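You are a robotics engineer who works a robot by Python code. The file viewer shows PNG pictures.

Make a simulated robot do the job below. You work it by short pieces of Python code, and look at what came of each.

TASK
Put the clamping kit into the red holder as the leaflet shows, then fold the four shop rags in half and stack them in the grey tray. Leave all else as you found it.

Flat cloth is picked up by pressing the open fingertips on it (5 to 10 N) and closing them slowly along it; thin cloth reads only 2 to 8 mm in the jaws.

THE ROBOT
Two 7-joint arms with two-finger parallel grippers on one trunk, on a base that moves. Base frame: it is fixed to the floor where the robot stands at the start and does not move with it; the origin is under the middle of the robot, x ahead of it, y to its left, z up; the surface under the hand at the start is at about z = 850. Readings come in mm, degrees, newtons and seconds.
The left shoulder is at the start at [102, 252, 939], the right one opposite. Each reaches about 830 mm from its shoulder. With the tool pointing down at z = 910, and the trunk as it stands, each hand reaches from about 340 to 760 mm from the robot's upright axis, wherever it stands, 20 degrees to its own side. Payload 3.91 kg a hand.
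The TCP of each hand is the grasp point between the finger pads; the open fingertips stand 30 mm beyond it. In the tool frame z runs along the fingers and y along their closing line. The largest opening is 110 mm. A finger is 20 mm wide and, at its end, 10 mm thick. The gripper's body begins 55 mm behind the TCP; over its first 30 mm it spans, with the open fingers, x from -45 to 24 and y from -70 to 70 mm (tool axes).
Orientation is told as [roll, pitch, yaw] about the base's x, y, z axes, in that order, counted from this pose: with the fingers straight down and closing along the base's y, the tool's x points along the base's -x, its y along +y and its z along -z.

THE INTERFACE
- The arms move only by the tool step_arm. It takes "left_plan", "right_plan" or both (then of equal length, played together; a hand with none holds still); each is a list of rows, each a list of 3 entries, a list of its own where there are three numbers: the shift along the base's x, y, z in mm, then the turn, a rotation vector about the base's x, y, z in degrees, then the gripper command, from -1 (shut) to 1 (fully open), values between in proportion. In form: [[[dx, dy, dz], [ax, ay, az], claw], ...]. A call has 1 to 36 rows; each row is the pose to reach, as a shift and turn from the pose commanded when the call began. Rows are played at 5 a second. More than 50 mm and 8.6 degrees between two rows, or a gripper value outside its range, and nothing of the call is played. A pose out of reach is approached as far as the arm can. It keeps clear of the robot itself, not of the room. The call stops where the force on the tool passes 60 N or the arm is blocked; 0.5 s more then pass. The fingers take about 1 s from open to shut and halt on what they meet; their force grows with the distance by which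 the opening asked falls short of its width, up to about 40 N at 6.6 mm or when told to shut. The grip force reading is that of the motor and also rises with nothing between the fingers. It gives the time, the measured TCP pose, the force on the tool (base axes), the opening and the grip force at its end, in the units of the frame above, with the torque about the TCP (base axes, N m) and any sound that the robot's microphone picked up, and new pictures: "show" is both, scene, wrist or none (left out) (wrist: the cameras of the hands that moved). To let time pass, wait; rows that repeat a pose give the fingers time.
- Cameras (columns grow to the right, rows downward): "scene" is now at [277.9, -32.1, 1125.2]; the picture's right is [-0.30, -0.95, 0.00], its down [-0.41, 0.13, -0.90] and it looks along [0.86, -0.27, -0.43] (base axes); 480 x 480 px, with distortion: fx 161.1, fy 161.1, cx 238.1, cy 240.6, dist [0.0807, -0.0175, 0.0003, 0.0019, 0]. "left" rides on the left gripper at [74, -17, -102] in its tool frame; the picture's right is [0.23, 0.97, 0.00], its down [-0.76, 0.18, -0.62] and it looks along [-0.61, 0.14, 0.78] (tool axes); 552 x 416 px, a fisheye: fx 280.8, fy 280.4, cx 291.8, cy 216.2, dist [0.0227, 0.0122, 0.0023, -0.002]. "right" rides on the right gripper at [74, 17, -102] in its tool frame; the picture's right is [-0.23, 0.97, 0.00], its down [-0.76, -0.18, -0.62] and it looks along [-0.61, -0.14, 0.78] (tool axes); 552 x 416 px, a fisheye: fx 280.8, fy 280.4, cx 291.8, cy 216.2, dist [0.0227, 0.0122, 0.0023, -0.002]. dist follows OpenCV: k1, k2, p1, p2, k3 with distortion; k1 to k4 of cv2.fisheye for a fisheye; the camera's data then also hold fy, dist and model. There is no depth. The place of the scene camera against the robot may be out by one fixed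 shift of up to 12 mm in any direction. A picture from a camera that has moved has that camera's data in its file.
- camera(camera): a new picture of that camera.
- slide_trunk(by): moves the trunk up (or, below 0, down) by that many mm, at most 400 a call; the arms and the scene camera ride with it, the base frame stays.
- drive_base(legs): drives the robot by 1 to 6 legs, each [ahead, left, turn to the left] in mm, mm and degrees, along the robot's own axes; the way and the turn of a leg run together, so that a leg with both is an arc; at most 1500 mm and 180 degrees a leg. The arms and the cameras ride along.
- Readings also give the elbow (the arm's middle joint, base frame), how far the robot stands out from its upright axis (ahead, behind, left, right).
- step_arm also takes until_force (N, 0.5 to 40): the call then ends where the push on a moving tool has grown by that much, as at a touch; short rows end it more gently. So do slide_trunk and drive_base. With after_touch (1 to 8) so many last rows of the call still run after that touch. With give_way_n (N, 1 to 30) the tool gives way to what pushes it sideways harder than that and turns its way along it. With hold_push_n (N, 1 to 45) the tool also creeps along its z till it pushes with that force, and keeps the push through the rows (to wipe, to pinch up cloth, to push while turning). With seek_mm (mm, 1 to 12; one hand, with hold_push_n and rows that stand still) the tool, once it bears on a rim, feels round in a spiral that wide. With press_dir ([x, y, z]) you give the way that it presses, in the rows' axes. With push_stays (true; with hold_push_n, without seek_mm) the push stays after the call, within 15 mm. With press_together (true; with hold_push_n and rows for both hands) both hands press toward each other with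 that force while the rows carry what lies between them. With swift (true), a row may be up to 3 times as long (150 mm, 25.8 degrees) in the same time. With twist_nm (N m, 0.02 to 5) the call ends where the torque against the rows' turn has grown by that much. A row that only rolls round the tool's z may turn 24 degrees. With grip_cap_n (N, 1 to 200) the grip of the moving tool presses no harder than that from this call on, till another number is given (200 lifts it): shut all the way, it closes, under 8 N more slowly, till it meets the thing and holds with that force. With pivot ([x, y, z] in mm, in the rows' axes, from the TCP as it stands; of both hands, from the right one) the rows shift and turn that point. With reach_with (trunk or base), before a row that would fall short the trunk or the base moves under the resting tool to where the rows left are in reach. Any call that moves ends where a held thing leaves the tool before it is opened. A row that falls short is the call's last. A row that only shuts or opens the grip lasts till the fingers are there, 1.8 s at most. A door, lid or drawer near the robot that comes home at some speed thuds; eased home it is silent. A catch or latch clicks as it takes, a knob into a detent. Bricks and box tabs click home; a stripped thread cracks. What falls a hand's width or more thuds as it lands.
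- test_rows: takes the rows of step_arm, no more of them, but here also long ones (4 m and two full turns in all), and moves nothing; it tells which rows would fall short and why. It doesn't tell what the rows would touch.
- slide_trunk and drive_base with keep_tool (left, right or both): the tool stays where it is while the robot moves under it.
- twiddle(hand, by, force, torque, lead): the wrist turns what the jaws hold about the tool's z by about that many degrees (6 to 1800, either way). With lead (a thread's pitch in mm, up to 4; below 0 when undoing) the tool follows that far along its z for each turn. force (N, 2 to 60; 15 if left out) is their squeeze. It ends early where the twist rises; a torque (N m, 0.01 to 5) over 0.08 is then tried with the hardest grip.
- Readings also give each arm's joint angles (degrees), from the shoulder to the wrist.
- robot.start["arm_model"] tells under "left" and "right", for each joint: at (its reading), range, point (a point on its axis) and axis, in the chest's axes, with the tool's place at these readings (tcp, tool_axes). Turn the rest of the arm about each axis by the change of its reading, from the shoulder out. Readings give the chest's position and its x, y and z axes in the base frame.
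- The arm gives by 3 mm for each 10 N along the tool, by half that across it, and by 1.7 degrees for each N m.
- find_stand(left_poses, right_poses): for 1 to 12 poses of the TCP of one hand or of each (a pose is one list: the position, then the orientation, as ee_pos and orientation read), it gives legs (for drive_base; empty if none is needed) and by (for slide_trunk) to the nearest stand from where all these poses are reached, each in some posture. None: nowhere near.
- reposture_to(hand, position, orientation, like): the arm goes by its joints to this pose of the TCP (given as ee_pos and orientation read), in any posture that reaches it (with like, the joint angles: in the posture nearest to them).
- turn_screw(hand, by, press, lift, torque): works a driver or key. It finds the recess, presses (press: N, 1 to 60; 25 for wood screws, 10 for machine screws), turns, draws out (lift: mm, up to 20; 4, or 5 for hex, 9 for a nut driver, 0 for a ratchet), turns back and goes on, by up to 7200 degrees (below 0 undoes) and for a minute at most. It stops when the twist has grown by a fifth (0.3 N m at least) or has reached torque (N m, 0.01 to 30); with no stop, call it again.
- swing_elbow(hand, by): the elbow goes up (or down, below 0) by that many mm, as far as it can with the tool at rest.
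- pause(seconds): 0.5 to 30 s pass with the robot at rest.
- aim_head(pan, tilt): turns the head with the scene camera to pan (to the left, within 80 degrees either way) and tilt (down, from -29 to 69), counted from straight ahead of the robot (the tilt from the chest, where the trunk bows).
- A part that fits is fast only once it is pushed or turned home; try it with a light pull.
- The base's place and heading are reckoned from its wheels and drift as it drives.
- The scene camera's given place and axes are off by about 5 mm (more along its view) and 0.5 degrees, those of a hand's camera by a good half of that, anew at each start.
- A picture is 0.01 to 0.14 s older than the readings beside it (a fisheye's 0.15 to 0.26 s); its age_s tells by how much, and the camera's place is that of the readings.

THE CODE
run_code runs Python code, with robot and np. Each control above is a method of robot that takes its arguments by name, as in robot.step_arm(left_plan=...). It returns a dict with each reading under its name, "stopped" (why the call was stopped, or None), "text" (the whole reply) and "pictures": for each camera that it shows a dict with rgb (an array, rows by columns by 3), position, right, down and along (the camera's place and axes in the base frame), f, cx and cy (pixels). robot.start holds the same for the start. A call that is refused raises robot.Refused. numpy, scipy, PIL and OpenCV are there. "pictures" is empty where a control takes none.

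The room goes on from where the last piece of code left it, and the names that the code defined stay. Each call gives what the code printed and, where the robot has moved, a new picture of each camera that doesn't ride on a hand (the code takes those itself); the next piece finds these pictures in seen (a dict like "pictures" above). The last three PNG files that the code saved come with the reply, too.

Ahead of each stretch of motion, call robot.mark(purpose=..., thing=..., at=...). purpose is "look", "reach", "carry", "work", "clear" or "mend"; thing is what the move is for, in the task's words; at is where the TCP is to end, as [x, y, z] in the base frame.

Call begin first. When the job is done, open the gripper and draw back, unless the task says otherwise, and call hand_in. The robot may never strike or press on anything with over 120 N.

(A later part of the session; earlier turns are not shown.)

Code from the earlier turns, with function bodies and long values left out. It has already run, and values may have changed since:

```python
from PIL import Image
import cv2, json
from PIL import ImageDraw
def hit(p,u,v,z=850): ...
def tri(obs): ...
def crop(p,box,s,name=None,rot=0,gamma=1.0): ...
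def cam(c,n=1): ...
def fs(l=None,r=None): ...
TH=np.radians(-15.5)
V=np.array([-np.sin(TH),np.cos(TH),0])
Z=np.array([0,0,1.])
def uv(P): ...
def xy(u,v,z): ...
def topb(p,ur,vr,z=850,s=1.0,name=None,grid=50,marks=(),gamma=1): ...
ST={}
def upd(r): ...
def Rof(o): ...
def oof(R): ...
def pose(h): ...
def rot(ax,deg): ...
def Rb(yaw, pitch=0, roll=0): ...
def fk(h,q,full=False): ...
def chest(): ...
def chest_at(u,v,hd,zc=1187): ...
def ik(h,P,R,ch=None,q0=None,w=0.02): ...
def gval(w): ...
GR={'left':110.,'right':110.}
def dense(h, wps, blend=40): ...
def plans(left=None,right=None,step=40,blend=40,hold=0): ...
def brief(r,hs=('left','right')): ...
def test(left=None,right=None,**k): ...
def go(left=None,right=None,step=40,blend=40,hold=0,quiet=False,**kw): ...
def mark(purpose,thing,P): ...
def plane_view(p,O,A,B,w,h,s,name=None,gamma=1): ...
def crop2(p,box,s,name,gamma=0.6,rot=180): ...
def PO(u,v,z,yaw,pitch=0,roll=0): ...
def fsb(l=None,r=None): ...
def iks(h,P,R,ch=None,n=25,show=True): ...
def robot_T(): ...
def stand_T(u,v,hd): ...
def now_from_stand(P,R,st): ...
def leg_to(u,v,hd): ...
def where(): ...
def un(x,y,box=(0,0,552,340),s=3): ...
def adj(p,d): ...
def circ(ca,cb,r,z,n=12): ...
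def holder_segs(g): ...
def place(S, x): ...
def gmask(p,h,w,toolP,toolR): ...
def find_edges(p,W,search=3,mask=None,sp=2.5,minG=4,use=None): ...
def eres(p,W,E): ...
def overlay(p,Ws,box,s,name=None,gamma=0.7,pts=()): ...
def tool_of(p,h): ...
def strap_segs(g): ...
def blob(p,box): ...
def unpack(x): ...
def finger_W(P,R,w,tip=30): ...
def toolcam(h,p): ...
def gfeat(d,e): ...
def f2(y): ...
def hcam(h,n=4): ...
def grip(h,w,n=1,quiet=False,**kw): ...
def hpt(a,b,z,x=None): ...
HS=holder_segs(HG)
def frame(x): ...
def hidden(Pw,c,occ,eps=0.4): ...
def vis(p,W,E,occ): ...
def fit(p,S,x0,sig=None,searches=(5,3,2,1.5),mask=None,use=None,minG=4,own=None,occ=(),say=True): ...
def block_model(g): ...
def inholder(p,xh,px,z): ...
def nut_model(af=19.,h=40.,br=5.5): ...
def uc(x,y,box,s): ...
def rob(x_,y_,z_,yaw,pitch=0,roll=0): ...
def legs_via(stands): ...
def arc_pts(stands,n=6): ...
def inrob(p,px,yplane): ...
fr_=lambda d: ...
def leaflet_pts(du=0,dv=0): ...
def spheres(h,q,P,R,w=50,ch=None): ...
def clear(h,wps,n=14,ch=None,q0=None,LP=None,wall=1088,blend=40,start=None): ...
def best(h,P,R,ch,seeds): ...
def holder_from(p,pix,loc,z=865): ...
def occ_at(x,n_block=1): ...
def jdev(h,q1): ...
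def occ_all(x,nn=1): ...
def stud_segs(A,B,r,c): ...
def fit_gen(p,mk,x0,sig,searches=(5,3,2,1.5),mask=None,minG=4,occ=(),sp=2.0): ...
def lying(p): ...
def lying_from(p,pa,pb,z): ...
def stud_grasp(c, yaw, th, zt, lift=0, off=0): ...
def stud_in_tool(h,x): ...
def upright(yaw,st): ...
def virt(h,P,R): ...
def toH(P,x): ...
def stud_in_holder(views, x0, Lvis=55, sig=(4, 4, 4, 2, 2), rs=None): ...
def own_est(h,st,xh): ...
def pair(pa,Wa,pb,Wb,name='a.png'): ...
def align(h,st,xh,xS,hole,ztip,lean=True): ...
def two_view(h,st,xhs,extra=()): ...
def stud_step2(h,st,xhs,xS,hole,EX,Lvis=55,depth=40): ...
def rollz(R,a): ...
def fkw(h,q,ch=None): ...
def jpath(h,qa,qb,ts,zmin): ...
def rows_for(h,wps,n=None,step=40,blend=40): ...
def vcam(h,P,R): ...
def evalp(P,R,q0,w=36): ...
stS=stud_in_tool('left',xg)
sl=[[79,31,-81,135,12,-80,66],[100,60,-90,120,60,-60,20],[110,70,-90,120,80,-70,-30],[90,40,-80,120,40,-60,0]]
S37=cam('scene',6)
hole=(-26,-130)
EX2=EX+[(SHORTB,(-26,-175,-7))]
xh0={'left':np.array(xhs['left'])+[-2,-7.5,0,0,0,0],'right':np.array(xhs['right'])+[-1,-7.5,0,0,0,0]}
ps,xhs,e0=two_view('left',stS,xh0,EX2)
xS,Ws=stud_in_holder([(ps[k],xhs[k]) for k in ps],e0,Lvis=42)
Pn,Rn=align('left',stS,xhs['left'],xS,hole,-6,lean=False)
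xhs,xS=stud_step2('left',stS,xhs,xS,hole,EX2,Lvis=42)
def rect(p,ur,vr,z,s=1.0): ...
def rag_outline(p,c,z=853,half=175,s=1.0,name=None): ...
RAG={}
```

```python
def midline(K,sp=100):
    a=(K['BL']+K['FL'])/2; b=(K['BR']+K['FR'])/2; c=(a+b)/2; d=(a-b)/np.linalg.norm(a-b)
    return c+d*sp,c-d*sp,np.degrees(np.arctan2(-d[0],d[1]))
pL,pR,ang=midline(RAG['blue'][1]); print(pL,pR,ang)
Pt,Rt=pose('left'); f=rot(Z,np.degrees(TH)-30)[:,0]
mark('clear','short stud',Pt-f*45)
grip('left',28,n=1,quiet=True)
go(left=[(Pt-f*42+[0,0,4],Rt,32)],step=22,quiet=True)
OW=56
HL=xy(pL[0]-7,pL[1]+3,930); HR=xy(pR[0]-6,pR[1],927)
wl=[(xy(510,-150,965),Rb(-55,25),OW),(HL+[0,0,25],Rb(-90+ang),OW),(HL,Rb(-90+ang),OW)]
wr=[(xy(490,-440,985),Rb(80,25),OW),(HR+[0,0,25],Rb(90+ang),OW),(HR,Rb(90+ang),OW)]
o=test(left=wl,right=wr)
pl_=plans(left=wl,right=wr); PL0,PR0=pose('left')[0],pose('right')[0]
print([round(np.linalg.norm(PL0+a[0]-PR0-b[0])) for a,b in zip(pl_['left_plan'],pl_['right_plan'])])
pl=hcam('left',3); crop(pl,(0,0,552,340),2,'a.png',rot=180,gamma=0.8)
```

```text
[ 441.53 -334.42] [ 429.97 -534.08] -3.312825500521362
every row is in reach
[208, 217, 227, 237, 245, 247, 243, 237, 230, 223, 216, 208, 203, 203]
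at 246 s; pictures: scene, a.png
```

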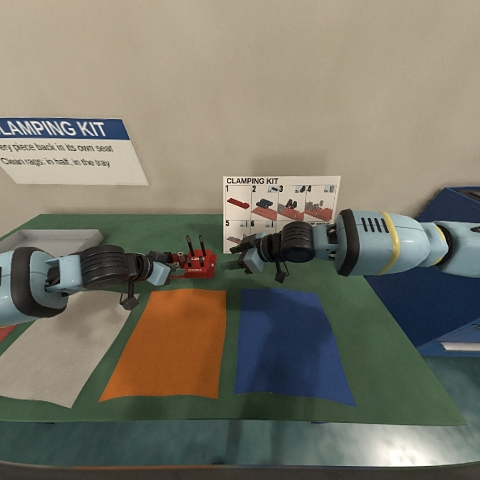

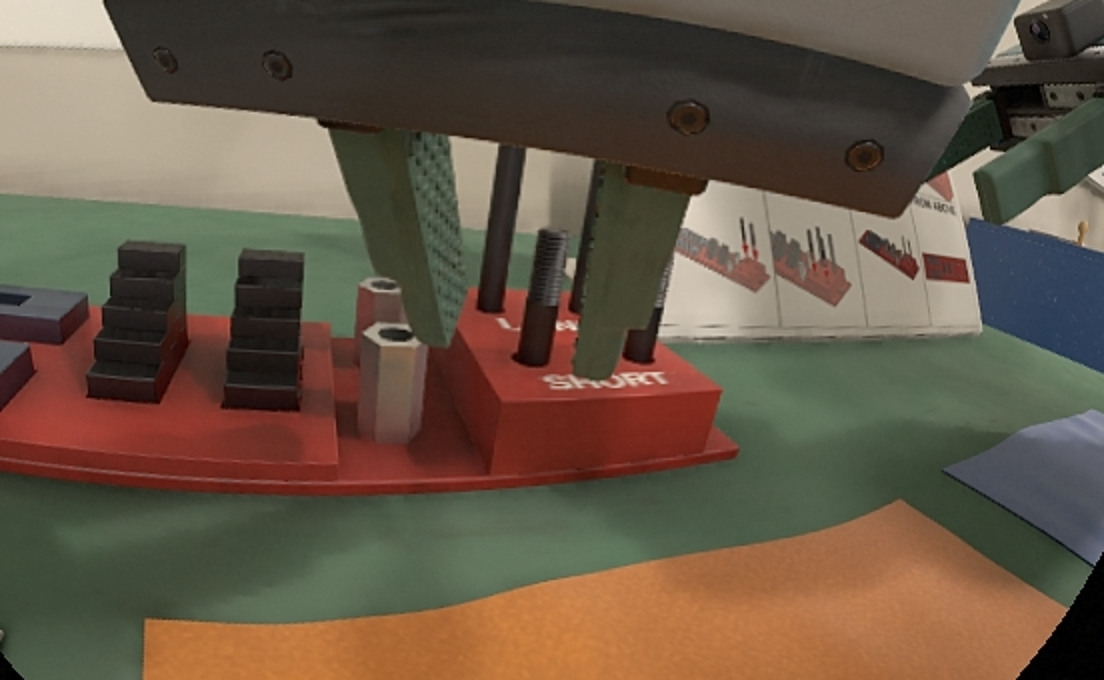

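```python
mark('reach','blue rag, on its middle line',HL-[0,0,48])
r=go(left=wl,right=wr,step=40,hold=2)
pl=hcam('left',4); pr=hcam('right',4)
I=Image.new('RGB',(1600,800)); 
for i,p_ in enumerate((pl,pr)): I.paste(topb(p_,(240,640),(-640,-240),(854,851)[i],2,grid=50),(800*i,0))
I.save('b.png'); crop(pl,(0,0,552,416),2,'a.png',rot=180)
```

```text
t 249.2 stopped: None
  left uvz [ 433.71 -331.66  929.4 ] ori [-0.1, 0.2, -108.9] F [0.11 0.34 0.2 ] w 55.6 gf 0.2 q [109.9, 10.1, -97.9, 109.6, 85.0, -83.3, 6.5] elb [ 457.19  -27.94 1159.  ]
  right uvz [ 423.97 -534.54  927.  ] ori [0.1, -0.3, 71.2] F [-0.12  0.07 -0.4 ] w 55.4 gf 0.1 q [126.9, 54.0, -119.4, 134.1, 83.9, -71.2, -7.8] elb [ 339.11 -814.91 1218.  ]
  > left joints allow a turn about the tool's z of: [170.0, -170.0]
  > right joints allow a turn about the tool's z of: [180.0, -160.0]
at 249 s; pictures: scene, b.png, a.png
```

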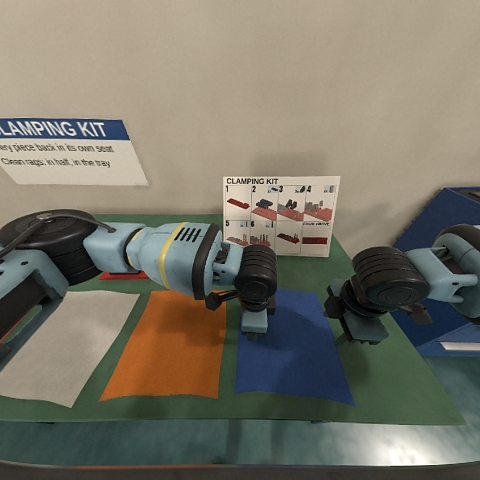

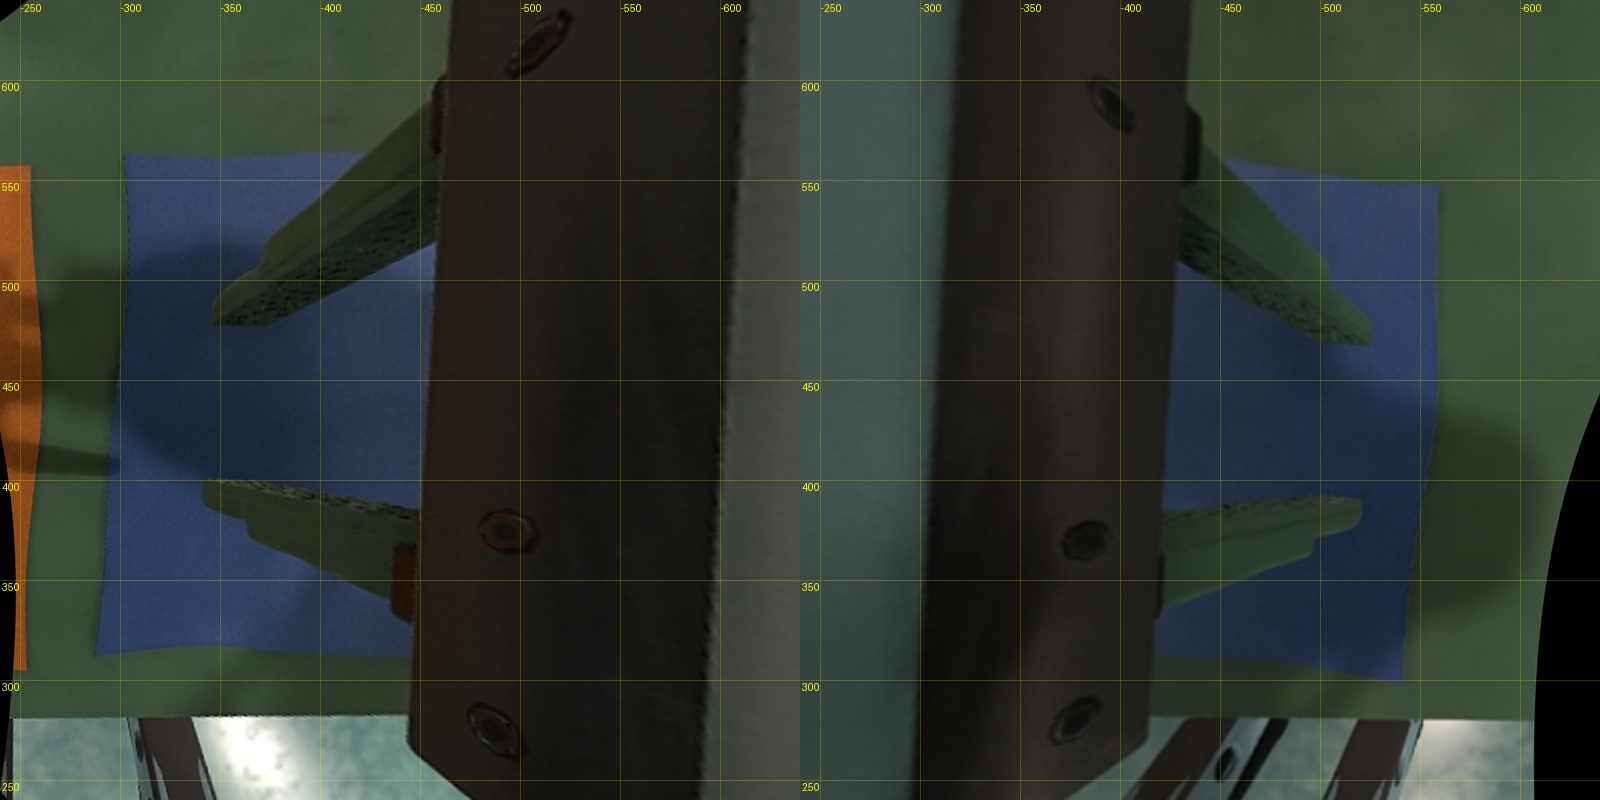

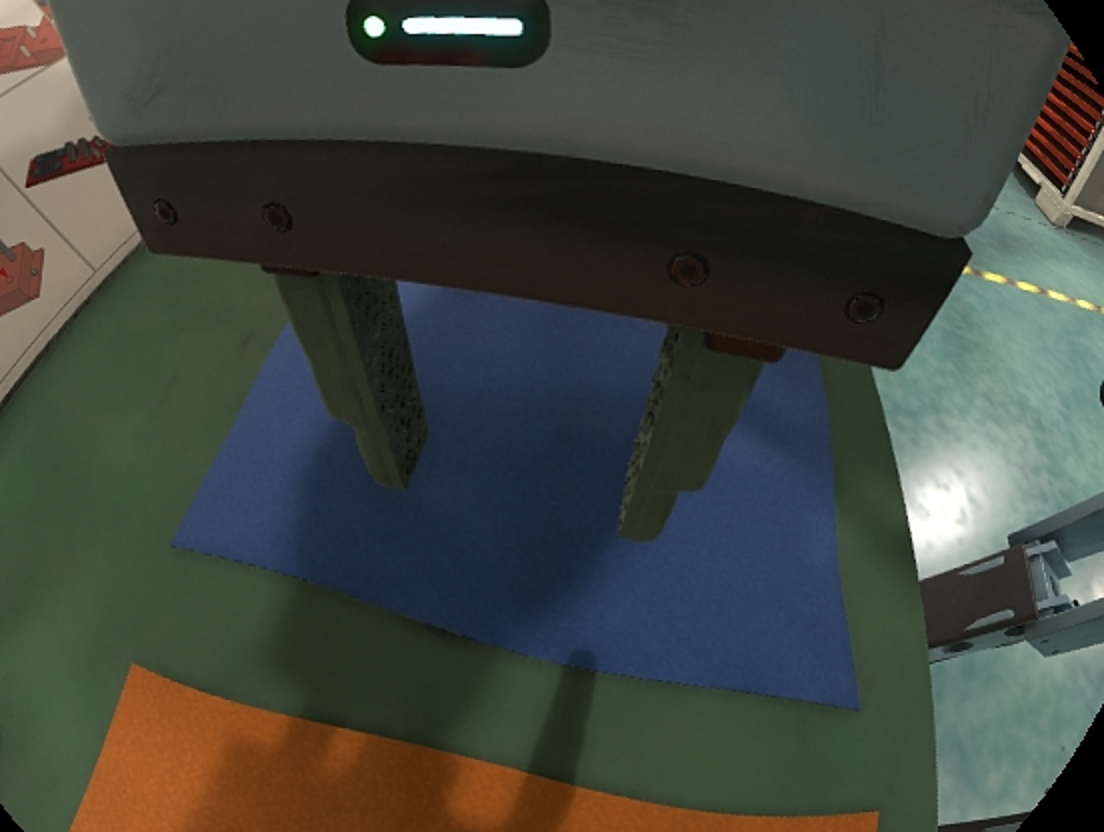

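```python
GL=xy(436,-325,888); GRt=xy(425.5,-529,885)
mark('reach','blue rag, on its middle line',GL-[0,0,4])
r=go(left=[(GL,Rb(-93.3),OW)],right=[(GRt,Rb(86.5),OW)],step=20,quiet=True)
print(uv(r['left_ft_force']),uv(r['right_ft_force']))
mark('work','blue rag: pinch it up along the middle line',GL-[0,0,4])
def pinch(n0=4,F=7,ws=None):
    ws=[OW]*n0+list(np.linspace(OW,0,11)[1:])+[0] if ws is None else ws
    rows=[[[0,0,0],[0,0,0],gval(w)] for w in ws]
    r=upd(robot.step_arm(left_plan=rows,right_plan=rows,hold_push_n=F)); GR['left']=GR['right']=0; brief(r); return r
r=pinch()
pl=hcam('left',3); pr=hcam('right',3)
crop(pl,(0,0,552,340),2,'a.png',rot=180,gamma=0.7); crop(pr,(0,0,552,340),2,'b.png',rot=180,gamma=0.7)
```

```text
[ 0.29  0.08 -0.2 ] [-0.01  0.41 -0.2 ]
t 255.7 stopped: None
  left uvz [ 435.85 -325.56  883.2 ] ori [-0.1, -0.1, -108.9] F [-1.01  0.65  7.5 ] w 2.2 gf 40.4 q [106.2, 10.7, -102.1, 108.2, 80.0, -79.3, 5.6] elb [ 454.55  -23.27 1135.2 ]
  right uvz [ 425.45 -527.9   879.6 ] ori [0.1, 0.2, 71.2] F [-0.4  -0.42  7.2 ] w 2.9 gf 40.0 q [121.0, 50.4, -122.5, 130.9, 76.7, -67.2, -4.9] elb [ 357.64 -800.54 1196.  ]
  > left joints allow a turn about the tool's z of: [180.0, -170.0]
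  > right joints allow a turn about the tool's z of: [180.0, -170.0]
at 256 s; pictures: scene, a.png, b.png
```

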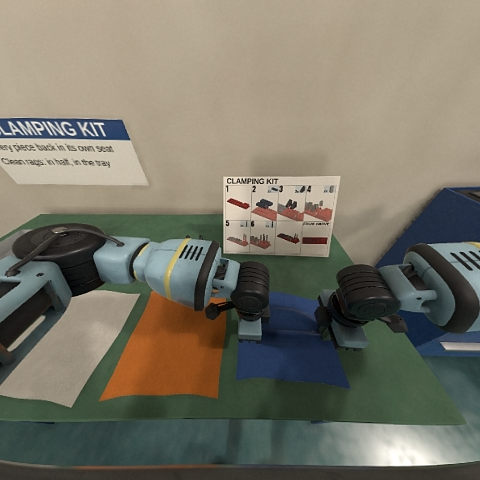

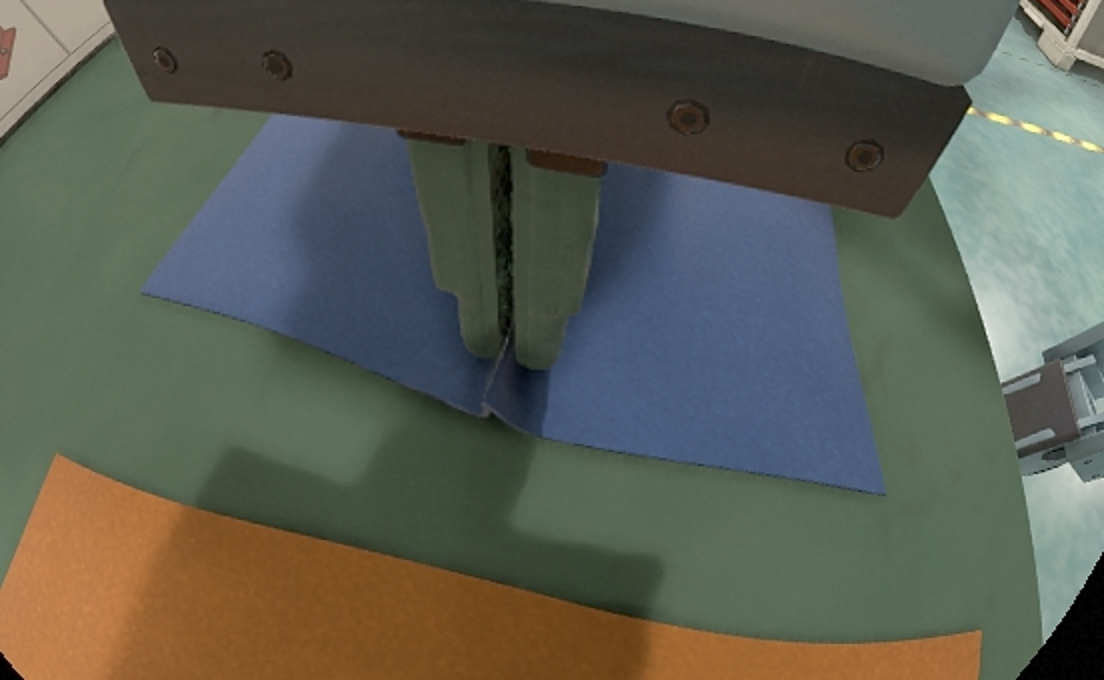

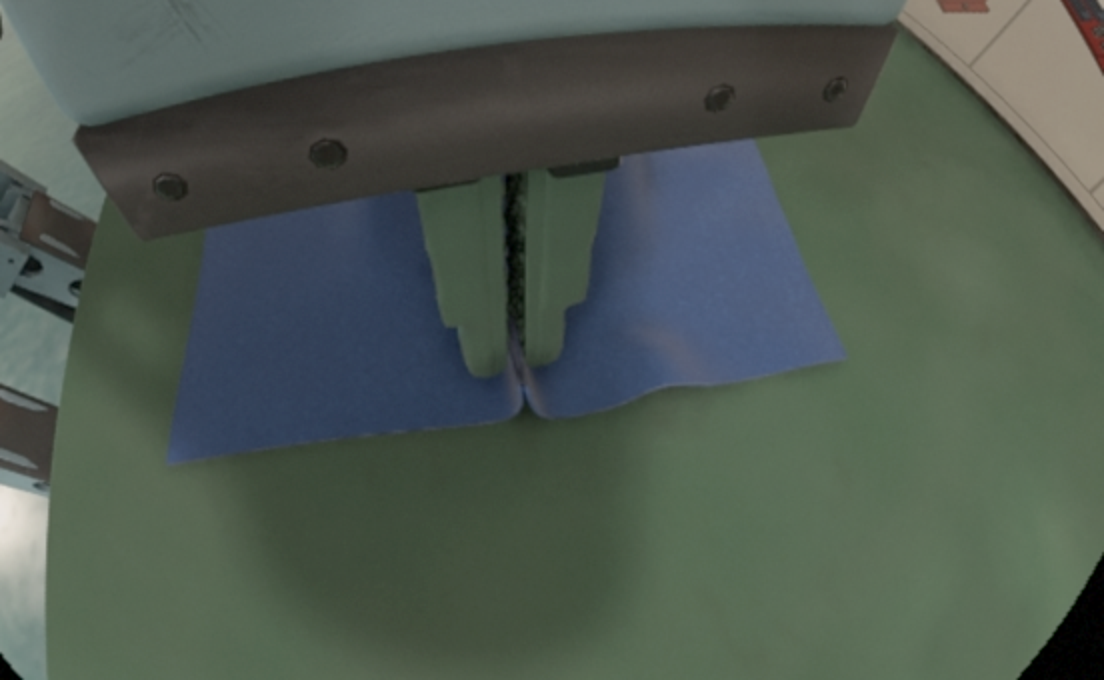

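```python
bx=(0,0,552,340)
for nm,p_,z,pts in(('L',pl,854,[(141,293),(885,494)]),('R',pr,851,[(846,359),(167,464)])):
    print(nm,[uv(hit(p_,*un(x,y,bx,2),z))[:2].round(1) for x,y in pts], uv(p_['toolP']))
I=Image.new('RGB',(1600,800))
for i,p_ in enumerate((pl,pr)): I.paste(topb(p_,(240,640),(-640,-240),(854,851)[i],2,grid=50,gamma=0.7),(800*i,0))
I.save('b.png')
S=cam('scene',4); crop(S,(200,260,400,420),5,'a.png',gamma=0.7)
```

```text
L [array([ 557.8, -312.7]), array([ 333.3, -289.9])] [ 435.66 -325.08  883.27]
R [array([ 518.9, -566.7]), array([ 323.6, -544. ])] [ 425.42 -527.89  879.45]
at 256 s; pictures: b.png, a.png
```

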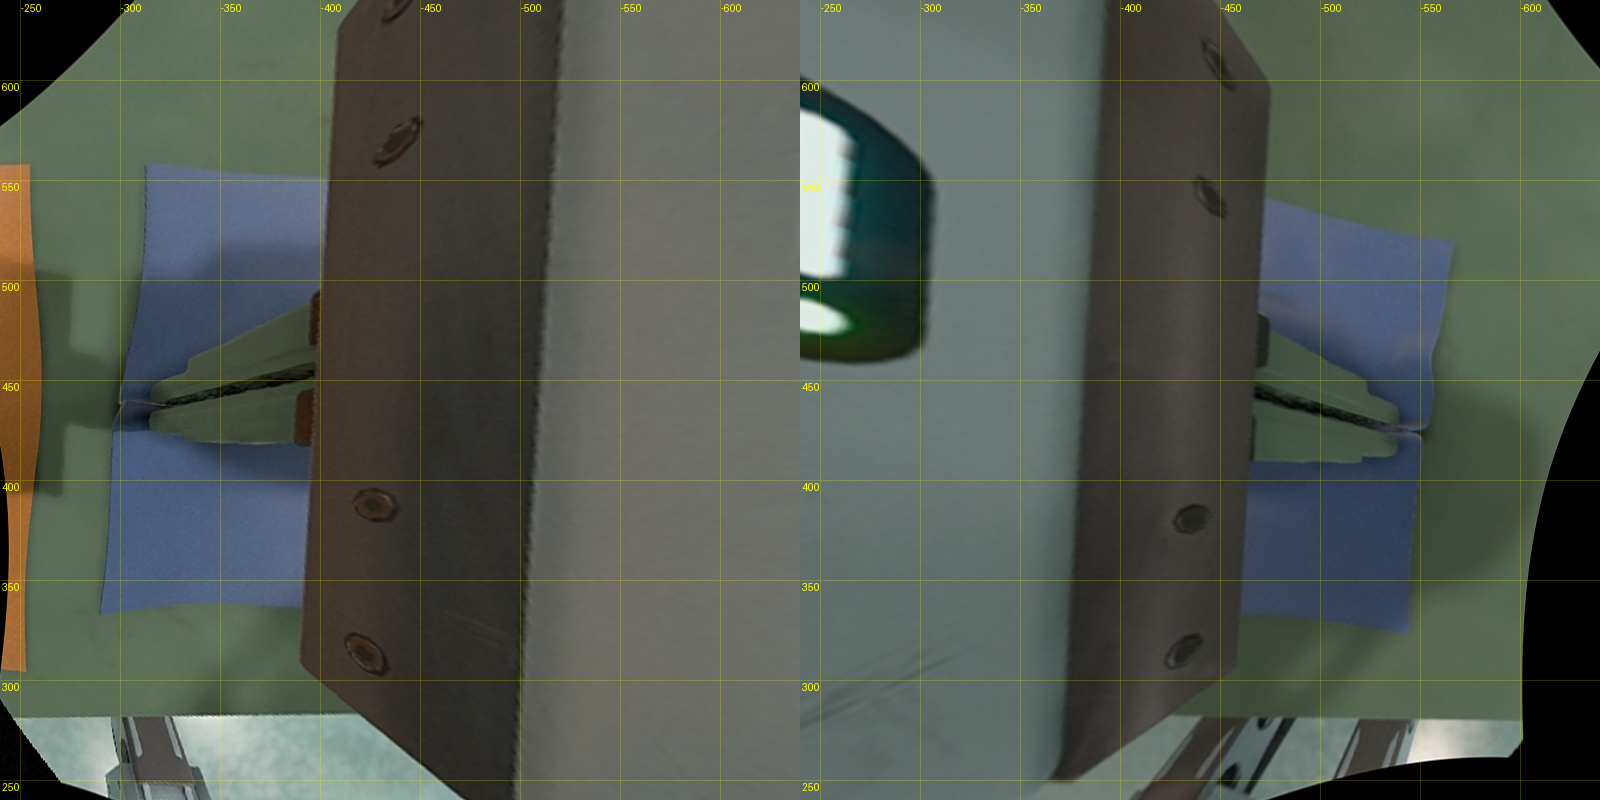

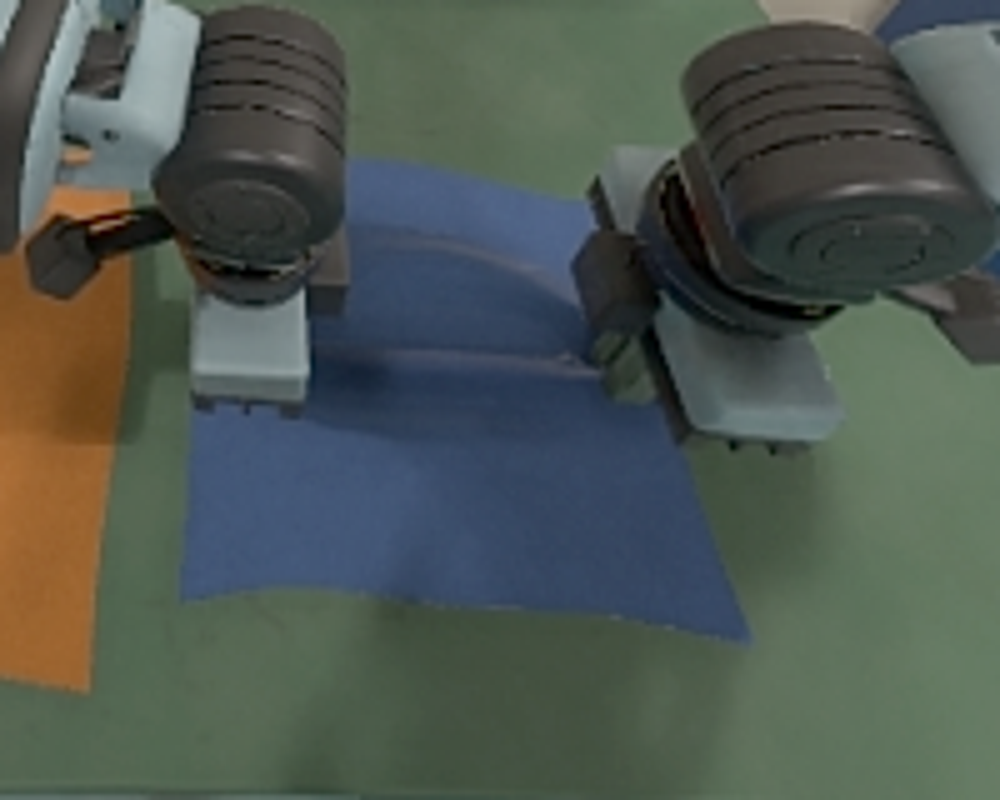

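```python
print(ST['left_moment'],ST['right_moment'])
Pt,Rt=pose('left'); d=rot(Z,np.degrees(TH)-3.3)[:,0]; ax=rot(Z,np.degrees(TH)-3.3)[:,1]
mark('mend','blue rag: even out the left pinch',Pt)
tl=(ax*1.2).tolist()
rows=[[[0,0,2.5],[0,0,0],gval(0)],[(d*4+[0,0,4]).tolist(),tl,gval(10)],[(d*9+[0,0,4]).tolist(),tl,gval(18)],[(d*11.5+[0,0,4]).tolist(),tl,gval(24)],[(d*11.5+[0,0,3]).tolist(),tl,gval(24)]]
r=upd(robot.step_arm(left_plan=rows)); GR['left']=24; brief(r); M0=np.array(r['left_moment']); F0=np.array(r['left_ft_force'])
pl=hcam('left',3); crop(pl,(0,0,552,340),2,'a.png',rot=180,gamma=0.7)
topb(pl,(300,600),(-440,-240),854,3,'b.png',grid=50,gamma=0.7)
```

```text
[0.07, 0.06, 0.0] [-0.09, 0.03, 0.0]
t 256.9 stopped: None
  left uvz [ 448.13 -325.69  884.6 ] ori [-1.4, -0.3, -108.9] F [0.33 0.3  0.3 ] w 24.1 gf 0.1 q [106.0, 10.9, -101.3, 105.3, 81.9, -79.4, 2.2] elb [ 454.41  -22.38 1134.  ]
  right uvz [ 425.45 -527.9   879.6 ] ori [0.1, 0.2, 71.2] F [-0.84 -0.34  7.1 ] w 2.9 gf 39.5 q [121.0, 50.4, -122.5, 131.0, 76.7, -67.2, -4.9] elb [ 357.64 -800.54 1196.  ]
  > left joints allow a turn about the tool's z of: [170.0, -170.0]
at 257 s; pictures: scene, a.png, b.png
```

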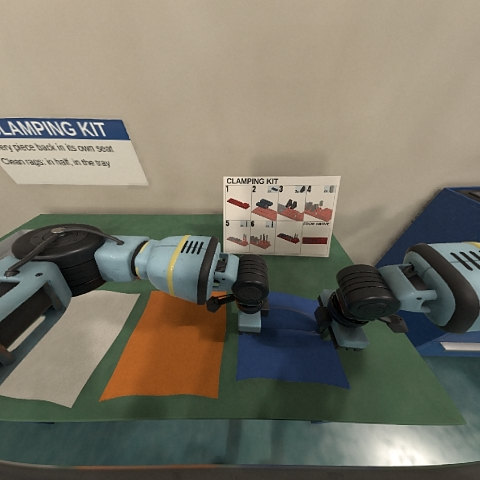

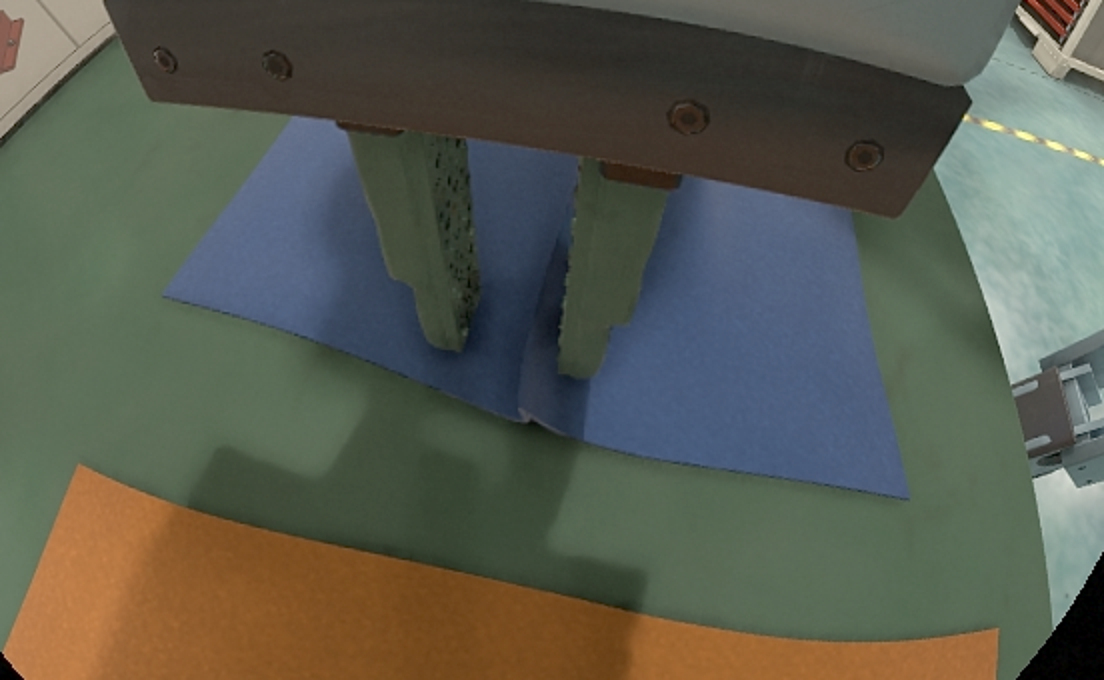

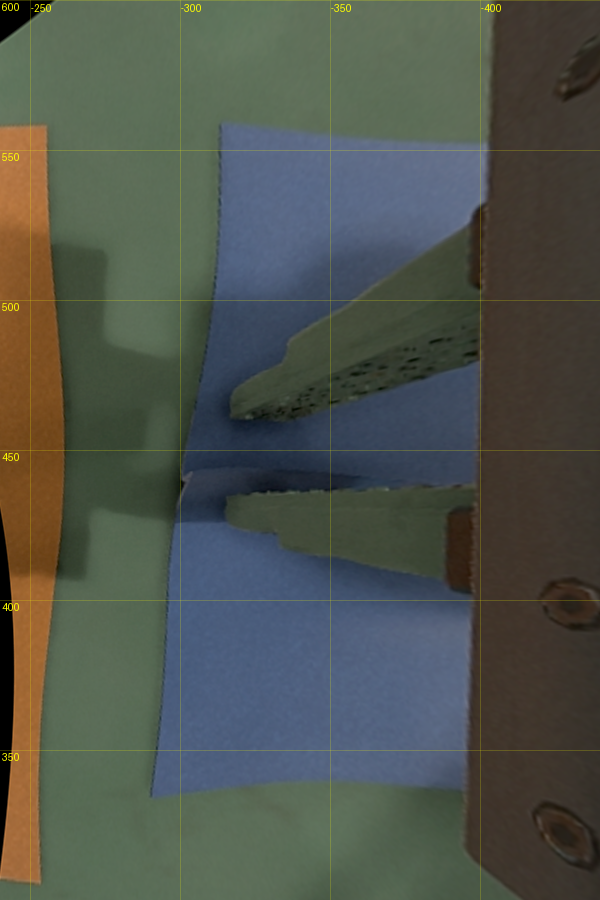

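```python
rows=[[[0,0,0],[0,0,0],gval(24)]]*3+[[(-d*(24-w)/2*0.96).tolist(),[0,0,0],gval(w)] for w in(19,14,9,4.5,0,0)]
r=upd(robot.step_arm(left_plan=rows,hold_push_n=8)); GR['left']=0; brief(r); print(r['left_moment'],M0)
pl=hcam('left',3); crop(pl,(0,0,552,340),2,'a.png',rot=180,gamma=0.7)
topb(pl,(300,600),(-440,-240),854,3,'b.png',grid=50,gamma=0.7)
```

```text
t 258.9 stopped: None
  left uvz [ 438.63 -325.1   883.3 ] ori [-0.4, -0.2, -108.9] F [5.19 1.13 9.3 ] w 2.4 gf 10.7 q [105.9, 10.9, -101.7, 107.7, 80.2, -79.6, 4.8] elb [ 454.38  -22.28 1132.9 ]
  right uvz [ 425.55 -527.88  879.6 ] ori [0.1, 0.2, 71.2] F [-1.22 -0.86  6.8 ] w 2.9 gf 40.1 q [121.0, 50.4, -122.5, 131.0, 76.7, -67.2, -4.9] elb [ 357.64 -800.54 1196.  ]
  > left joints allow a turn about the tool's z of: [170.0, -170.0]
[0.07, -0.12, -0.03] [-0.02  0.07  0.  ]
at 259 s; pictures: scene, a.png, b.png
```

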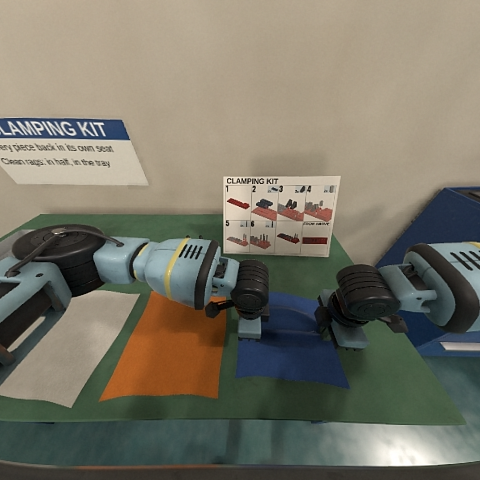

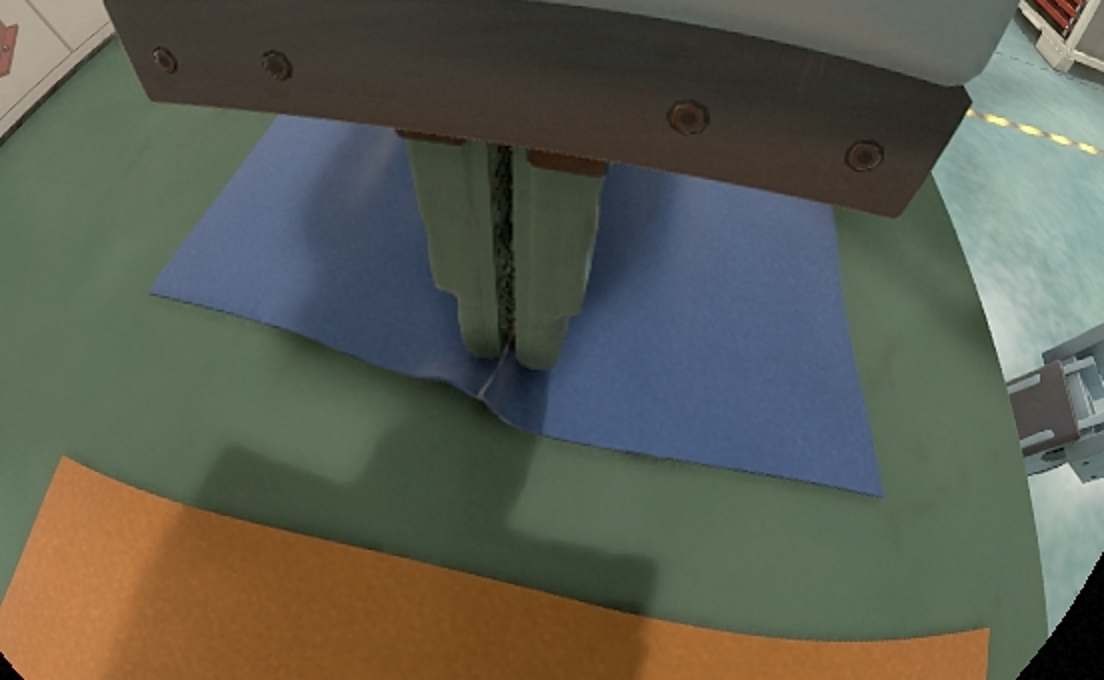

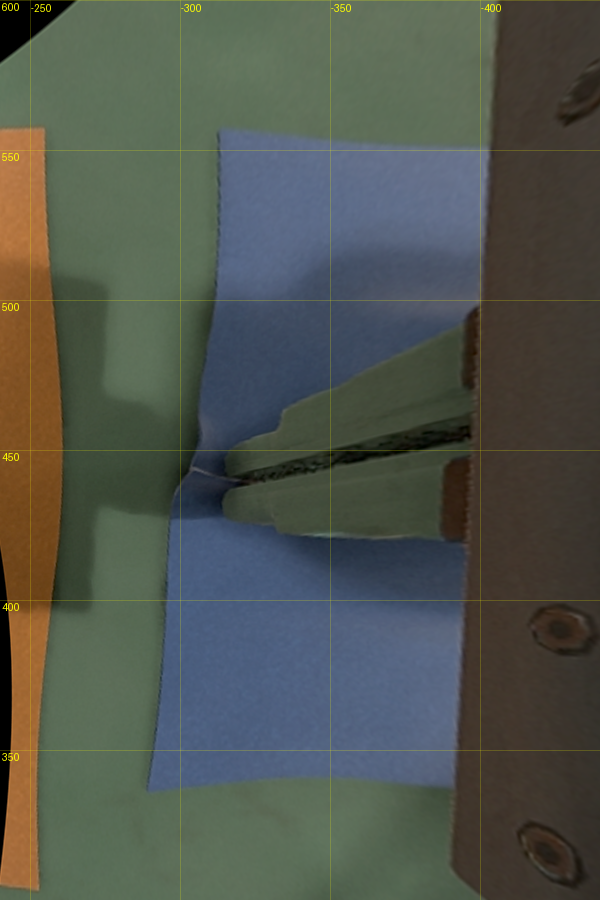

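```python
Pt,Rt=pose('left')
tl=(-ax*1.2).tolist()
rows=[[(d*2+[0,0,3]).tolist(),[0,0,0],gval(0)],[(d*5+[0,0,4.5]).tolist(),tl,gval(9)],[(d*8.5+[0,0,4.5]).tolist(),tl,gval(16)],[(d*8.5+[0,0,3.5]).tolist(),tl,gval(16)]]
r=upd(robot.step_arm(left_plan=rows)); GR['left']=16; brief(r,['left'])
rows=[[[0,0,0],[0,0,0],gval(16)]]*3+[[(d*(16-w)/2*0.8).tolist(),[0,0,0],gval(w)] for w in(12,8,4,0,0,0)]
r=upd(robot.step_arm(left_plan=rows,hold_push_n=6)); GR['left']=0; brief(r); print(r['left_moment'],M0)
pl=hcam('left',3); crop(pl,(0,0,552,340),2,'a.png',rot=180,gamma=0.7)
topb(pl,(300,600),(-440,-240),854,3,'b.png',grid=50,gamma=0.7)
```

```text
t 260.0 stopped: None
  left uvz [ 444.72 -324.97  883.7 ] ori [-0.1, -0.1, -109.0] F [0.33 0.3  1.6 ] w 15.7 gf 0.1 q [106.0, 10.9, -101.6, 106.7, 80.2, -79.6, 3.8] elb [ 454.38  -22.28 1134.1 ]
  > left joints allow a turn about the tool's z of: [170.0, -170.0]
t 262.1 stopped: None
  left uvz [ 449.33 -325.87  883.5 ] ori [-0.4, 0.0, -109.0] F [-4.36  0.76  6.3 ] w 2.2 gf 19.7 q [105.8, 10.7, -101.4, 105.4, 80.7, -79.7, 2.6] elb [ 454.77  -23.32 1133.2 ]
  right uvz [ 425.35 -527.93  879.6 ] ori [0.0, 0.2, 71.2] F [ 0.35 -0.52  6.5 ] w 2.9 gf 39.4 q [121.0, 50.4, -122.5, 130.9, 76.6, -67.2, -4.9] elb [ 357.64 -800.54 1196.  ]
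  > left joints allow a turn about the tool's z of: [170.0, -180.0]
[0.09, 0.17, 0.03] [-0.02  0.07  0.  ]
at 262 s; pictures: scene, a.png, b.png
```

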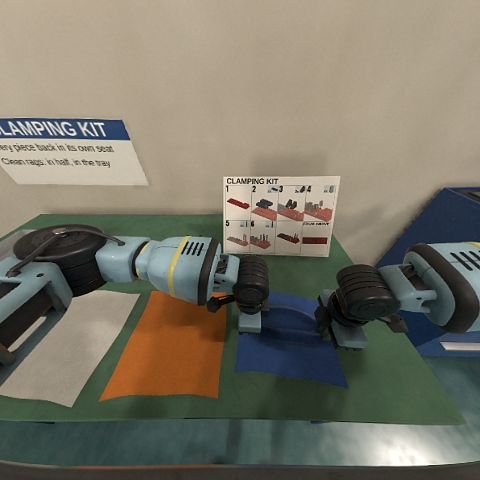

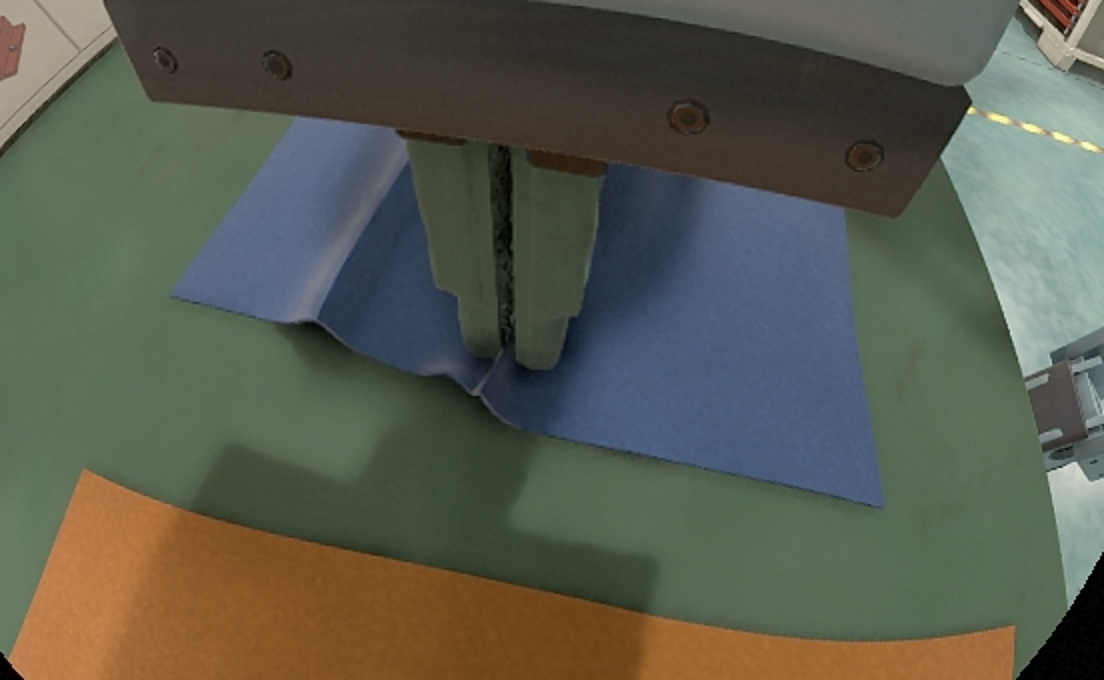

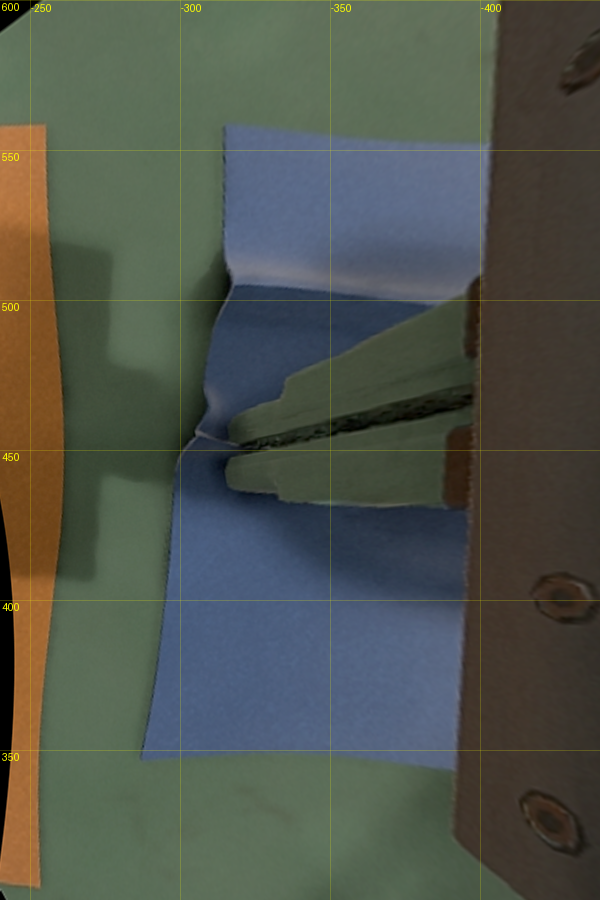

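```python
PL,RL=pose('left'); PR,RR=pose('right')
mark('work','blue rag: lift it so that it hangs folded in half',xy(470,-327,1076))
wl=[(PL+[0,0,25],RL,0),(xy(458,-327,990),Rb(-92),0),(xy(475,-327,1076),Rb(-90),0)]
wr=[(PR+[0,0,25],RR,0),(xy(446,-528.5,986),Rb(88),0),(xy(475,-529,1072),Rb(90),0)]
r=go(left=wl,right=wr,step=22,hold=3)
pl=hcam('left',3); pr=hcam('right',3)
crop(pl,(0,0,552,340),2,'a.png',rot=180,gamma=0.7); crop(pr,(0,0,552,340),2,'b.png',rot=180,gamma=0.7)
S=cam('scene',4); crop(S,(160,200,440,440),4,'c.png',gamma=0.7)
def RL_(lean): return rot(V,-lean)@Rb(-90)
def RR_(lean): return rot(V,-lean)@Rb(90)
print(uv(RL_(25)[:,2]))
for st in[(110,380,0),(130,380,0),(110,330,0),(150,420,0)]:
    ch=chest_at(*st,1184.5); print(st)
    for nm,u_,vc,z_,ln in[('start',810,475,1060,0),('start10',800,475,1010,15),('end',680,475,895,25),('red',433,450,882,0),('white',433,155,882,0),('whiteup',470,200,1075,0),('redup',470,460,1075,0)]:
        a=best('left',xy(u_,vc+100,z_),RL_(ln),ch,[ST['left_joint angles'],sl[1]]); b=best('right',xy(u_,vc-100,z_),RR_(ln),ch,[ST['right_joint angles'],sl[1]])
        print('   ',nm,round(a[0]),a[1].round(),round(b[0]),b[1].round())
```

```text
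t 265.1 stopped: None
  left uvz [ 477.27 -326.74 1073.5 ] ori [0.4, -0.2, -105.6] F [ 0.24  0.27 -0.2 ] w 2.2 gf 20.3 q [121.8, 11.4, -85.0, 101.9, 99.9, -94.6, 1.1] elb [ 452.83  -19.7  1233.  ]
  right uvz [ 475.25 -529.35 1069.7 ] ori [-0.3, 0.1, 74.3] F [ 0.09  0.44 -0.7 ] w 2.9 gf 40.0 q [141.4, 51.3, -108.5, 122.9, 107.1, -84.4, -21.9] elb [ 332.5  -802.32 1279.9 ]
  > left joints allow a turn about the tool's z of: [170.0, -200.0]
  > right joints allow a turn about the tool's z of: [200.0, -150.0]
[ 0.42 -0.   -0.91]
(110, 380, 0)
    start -10 [118.   0. -85.  11.  86. -94. -79.] -36 [ 121.  -16. -107.   11.  110.  -84.  -64.]
    start10 38 [116.  21. -94.  55.  86. -77. -55.] 7 [113. -16. -81.  13.  74. -79. -60.]
    end 44 [ 107.   40. -101.  100.   59.  -66.  -21.] 34 [ 106.   11. -100.   83.   60.  -72.  -10.]
    red 10 [ 104.   46. -103.  134.   72.  -81.    0.] 23 [ 102.   19. -100.  121.   75.  -84.   13.]
    white 16 [100.  -7. -97.  95.  77. -86.  13.] 10 [ 99.  77. -98. 134.  73. -77. -30.]
    whiteup 21 [123.   1. -85.  98. 101. -94.   8.] 14 [ 119.   65.  -79.  130.  103. -101.  -24.]
    redup 15 [121.  47. -82. 129. 104. -97.  -8.] 30 [ 140.   17. -102.  114.  113.  -77.    1.]
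(130, 380, 0)
    start 19 [119.   6. -91.  23.  93. -96. -73.] -25 [ 121.  -16. -107.   11.  110.  -88.  -63.]
    start10 37 [116.  25. -94.  63.  85. -78. -50.] 18 [113.  -5. -85.  38.  76. -82. -46.]
    end 40 [ 108.   41. -103.  104.   58.  -66.  -17.] 35 [ 106.   12. -101.   88.   59.  -74.   -6.]
    red 6 [ 103.   46. -104.  138.   70.  -81.    3.] 20 [ 102.   19. -101.  124.   74.  -84.   17.]
    white 15 [ 99.  -8. -97.  98.  76. -86.  17.] 6 [ 98.  79. -98. 138.  71. -77. -28.]
    whiteup 22 [123.   1. -84. 102. 102. -93.  12.] 10 [ 119.   67.  -79.  134.  104. -101.  -22.]
    redup 12 [122.  48. -82. 132. 105. -97.  -4.] 26 [ 140.   17. -100.  118.  113.  -77.    5.]
(110, 330, 0)
    start -9 [118.   5. -82.  11.  83. -95. -84.] -48 [ 120.  -19. -106.   11.  109.  -81.  -60.]
    start10 38 [116.  26. -93.  56.  86. -77. -59.] -13 [ 115.  -22. -107.   11.   99.  -73.  -57.]
    end 44 [ 108.   46. -103.  100.   61.  -62.  -26.] 25 [ 105.    2. -100.   75.   60.  -73.  -10.]
    red 8 [ 104.   56. -104.  136.   72.  -79.   -8.] 30 [102.  10. -99. 114.  76. -84.  15.]
    white 24 [101.   1. -98. 104.  76. -85.  15.] 8 [ 101.   68. -100.  136.   72.  -79.  -19.]
    whiteup 22 [123.   9. -85. 107. 102. -93.   8.] 14 [120.  57. -81. 130. 103. -99. -15.]
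    redup 14 [121.  57. -82. 130. 104. -99. -15.] 32 [137.   9. -99. 107. 112. -79.   4.]
(150, 420, 0)
    start 19 [119.   9. -91.  38.  94. -96. -61.] -5 [ 121.  -14. -108.   11.  111.  -93.  -66.]
    start10 37 [117.  23. -94.  69.  84. -78. -43.] 30 [113.   7. -87.  57.  77. -83. -39.]
    end 37 [ 108.   37. -104.  107.   56.  -69.  -10.] 40 [ 107.   19. -101.   98.   57.  -75.   -4.]
    red 6 [ 102.   38. -104.  138.   69.  -83.   13.] 12 [ 102.   25. -102.  132.   71.  -84.   19.]
    white 8 [ 98. -15. -97.  91.  76. -87.  18.] 5 [ 95.  88. -96. 139.  71. -75. -37.]
    whiteup 16 [124.  -7. -84.  97. 102. -93.  14.] 8 [ 118.   77.  -77.  136.  105. -102.  -28.]
    redup 10 [122.  41. -81. 134. 106. -96.   4.] 18 [123.  25. -83. 126. 105. -94.  12.]
at 266 s; pictures: scene, a.png, b.png, c.png
```

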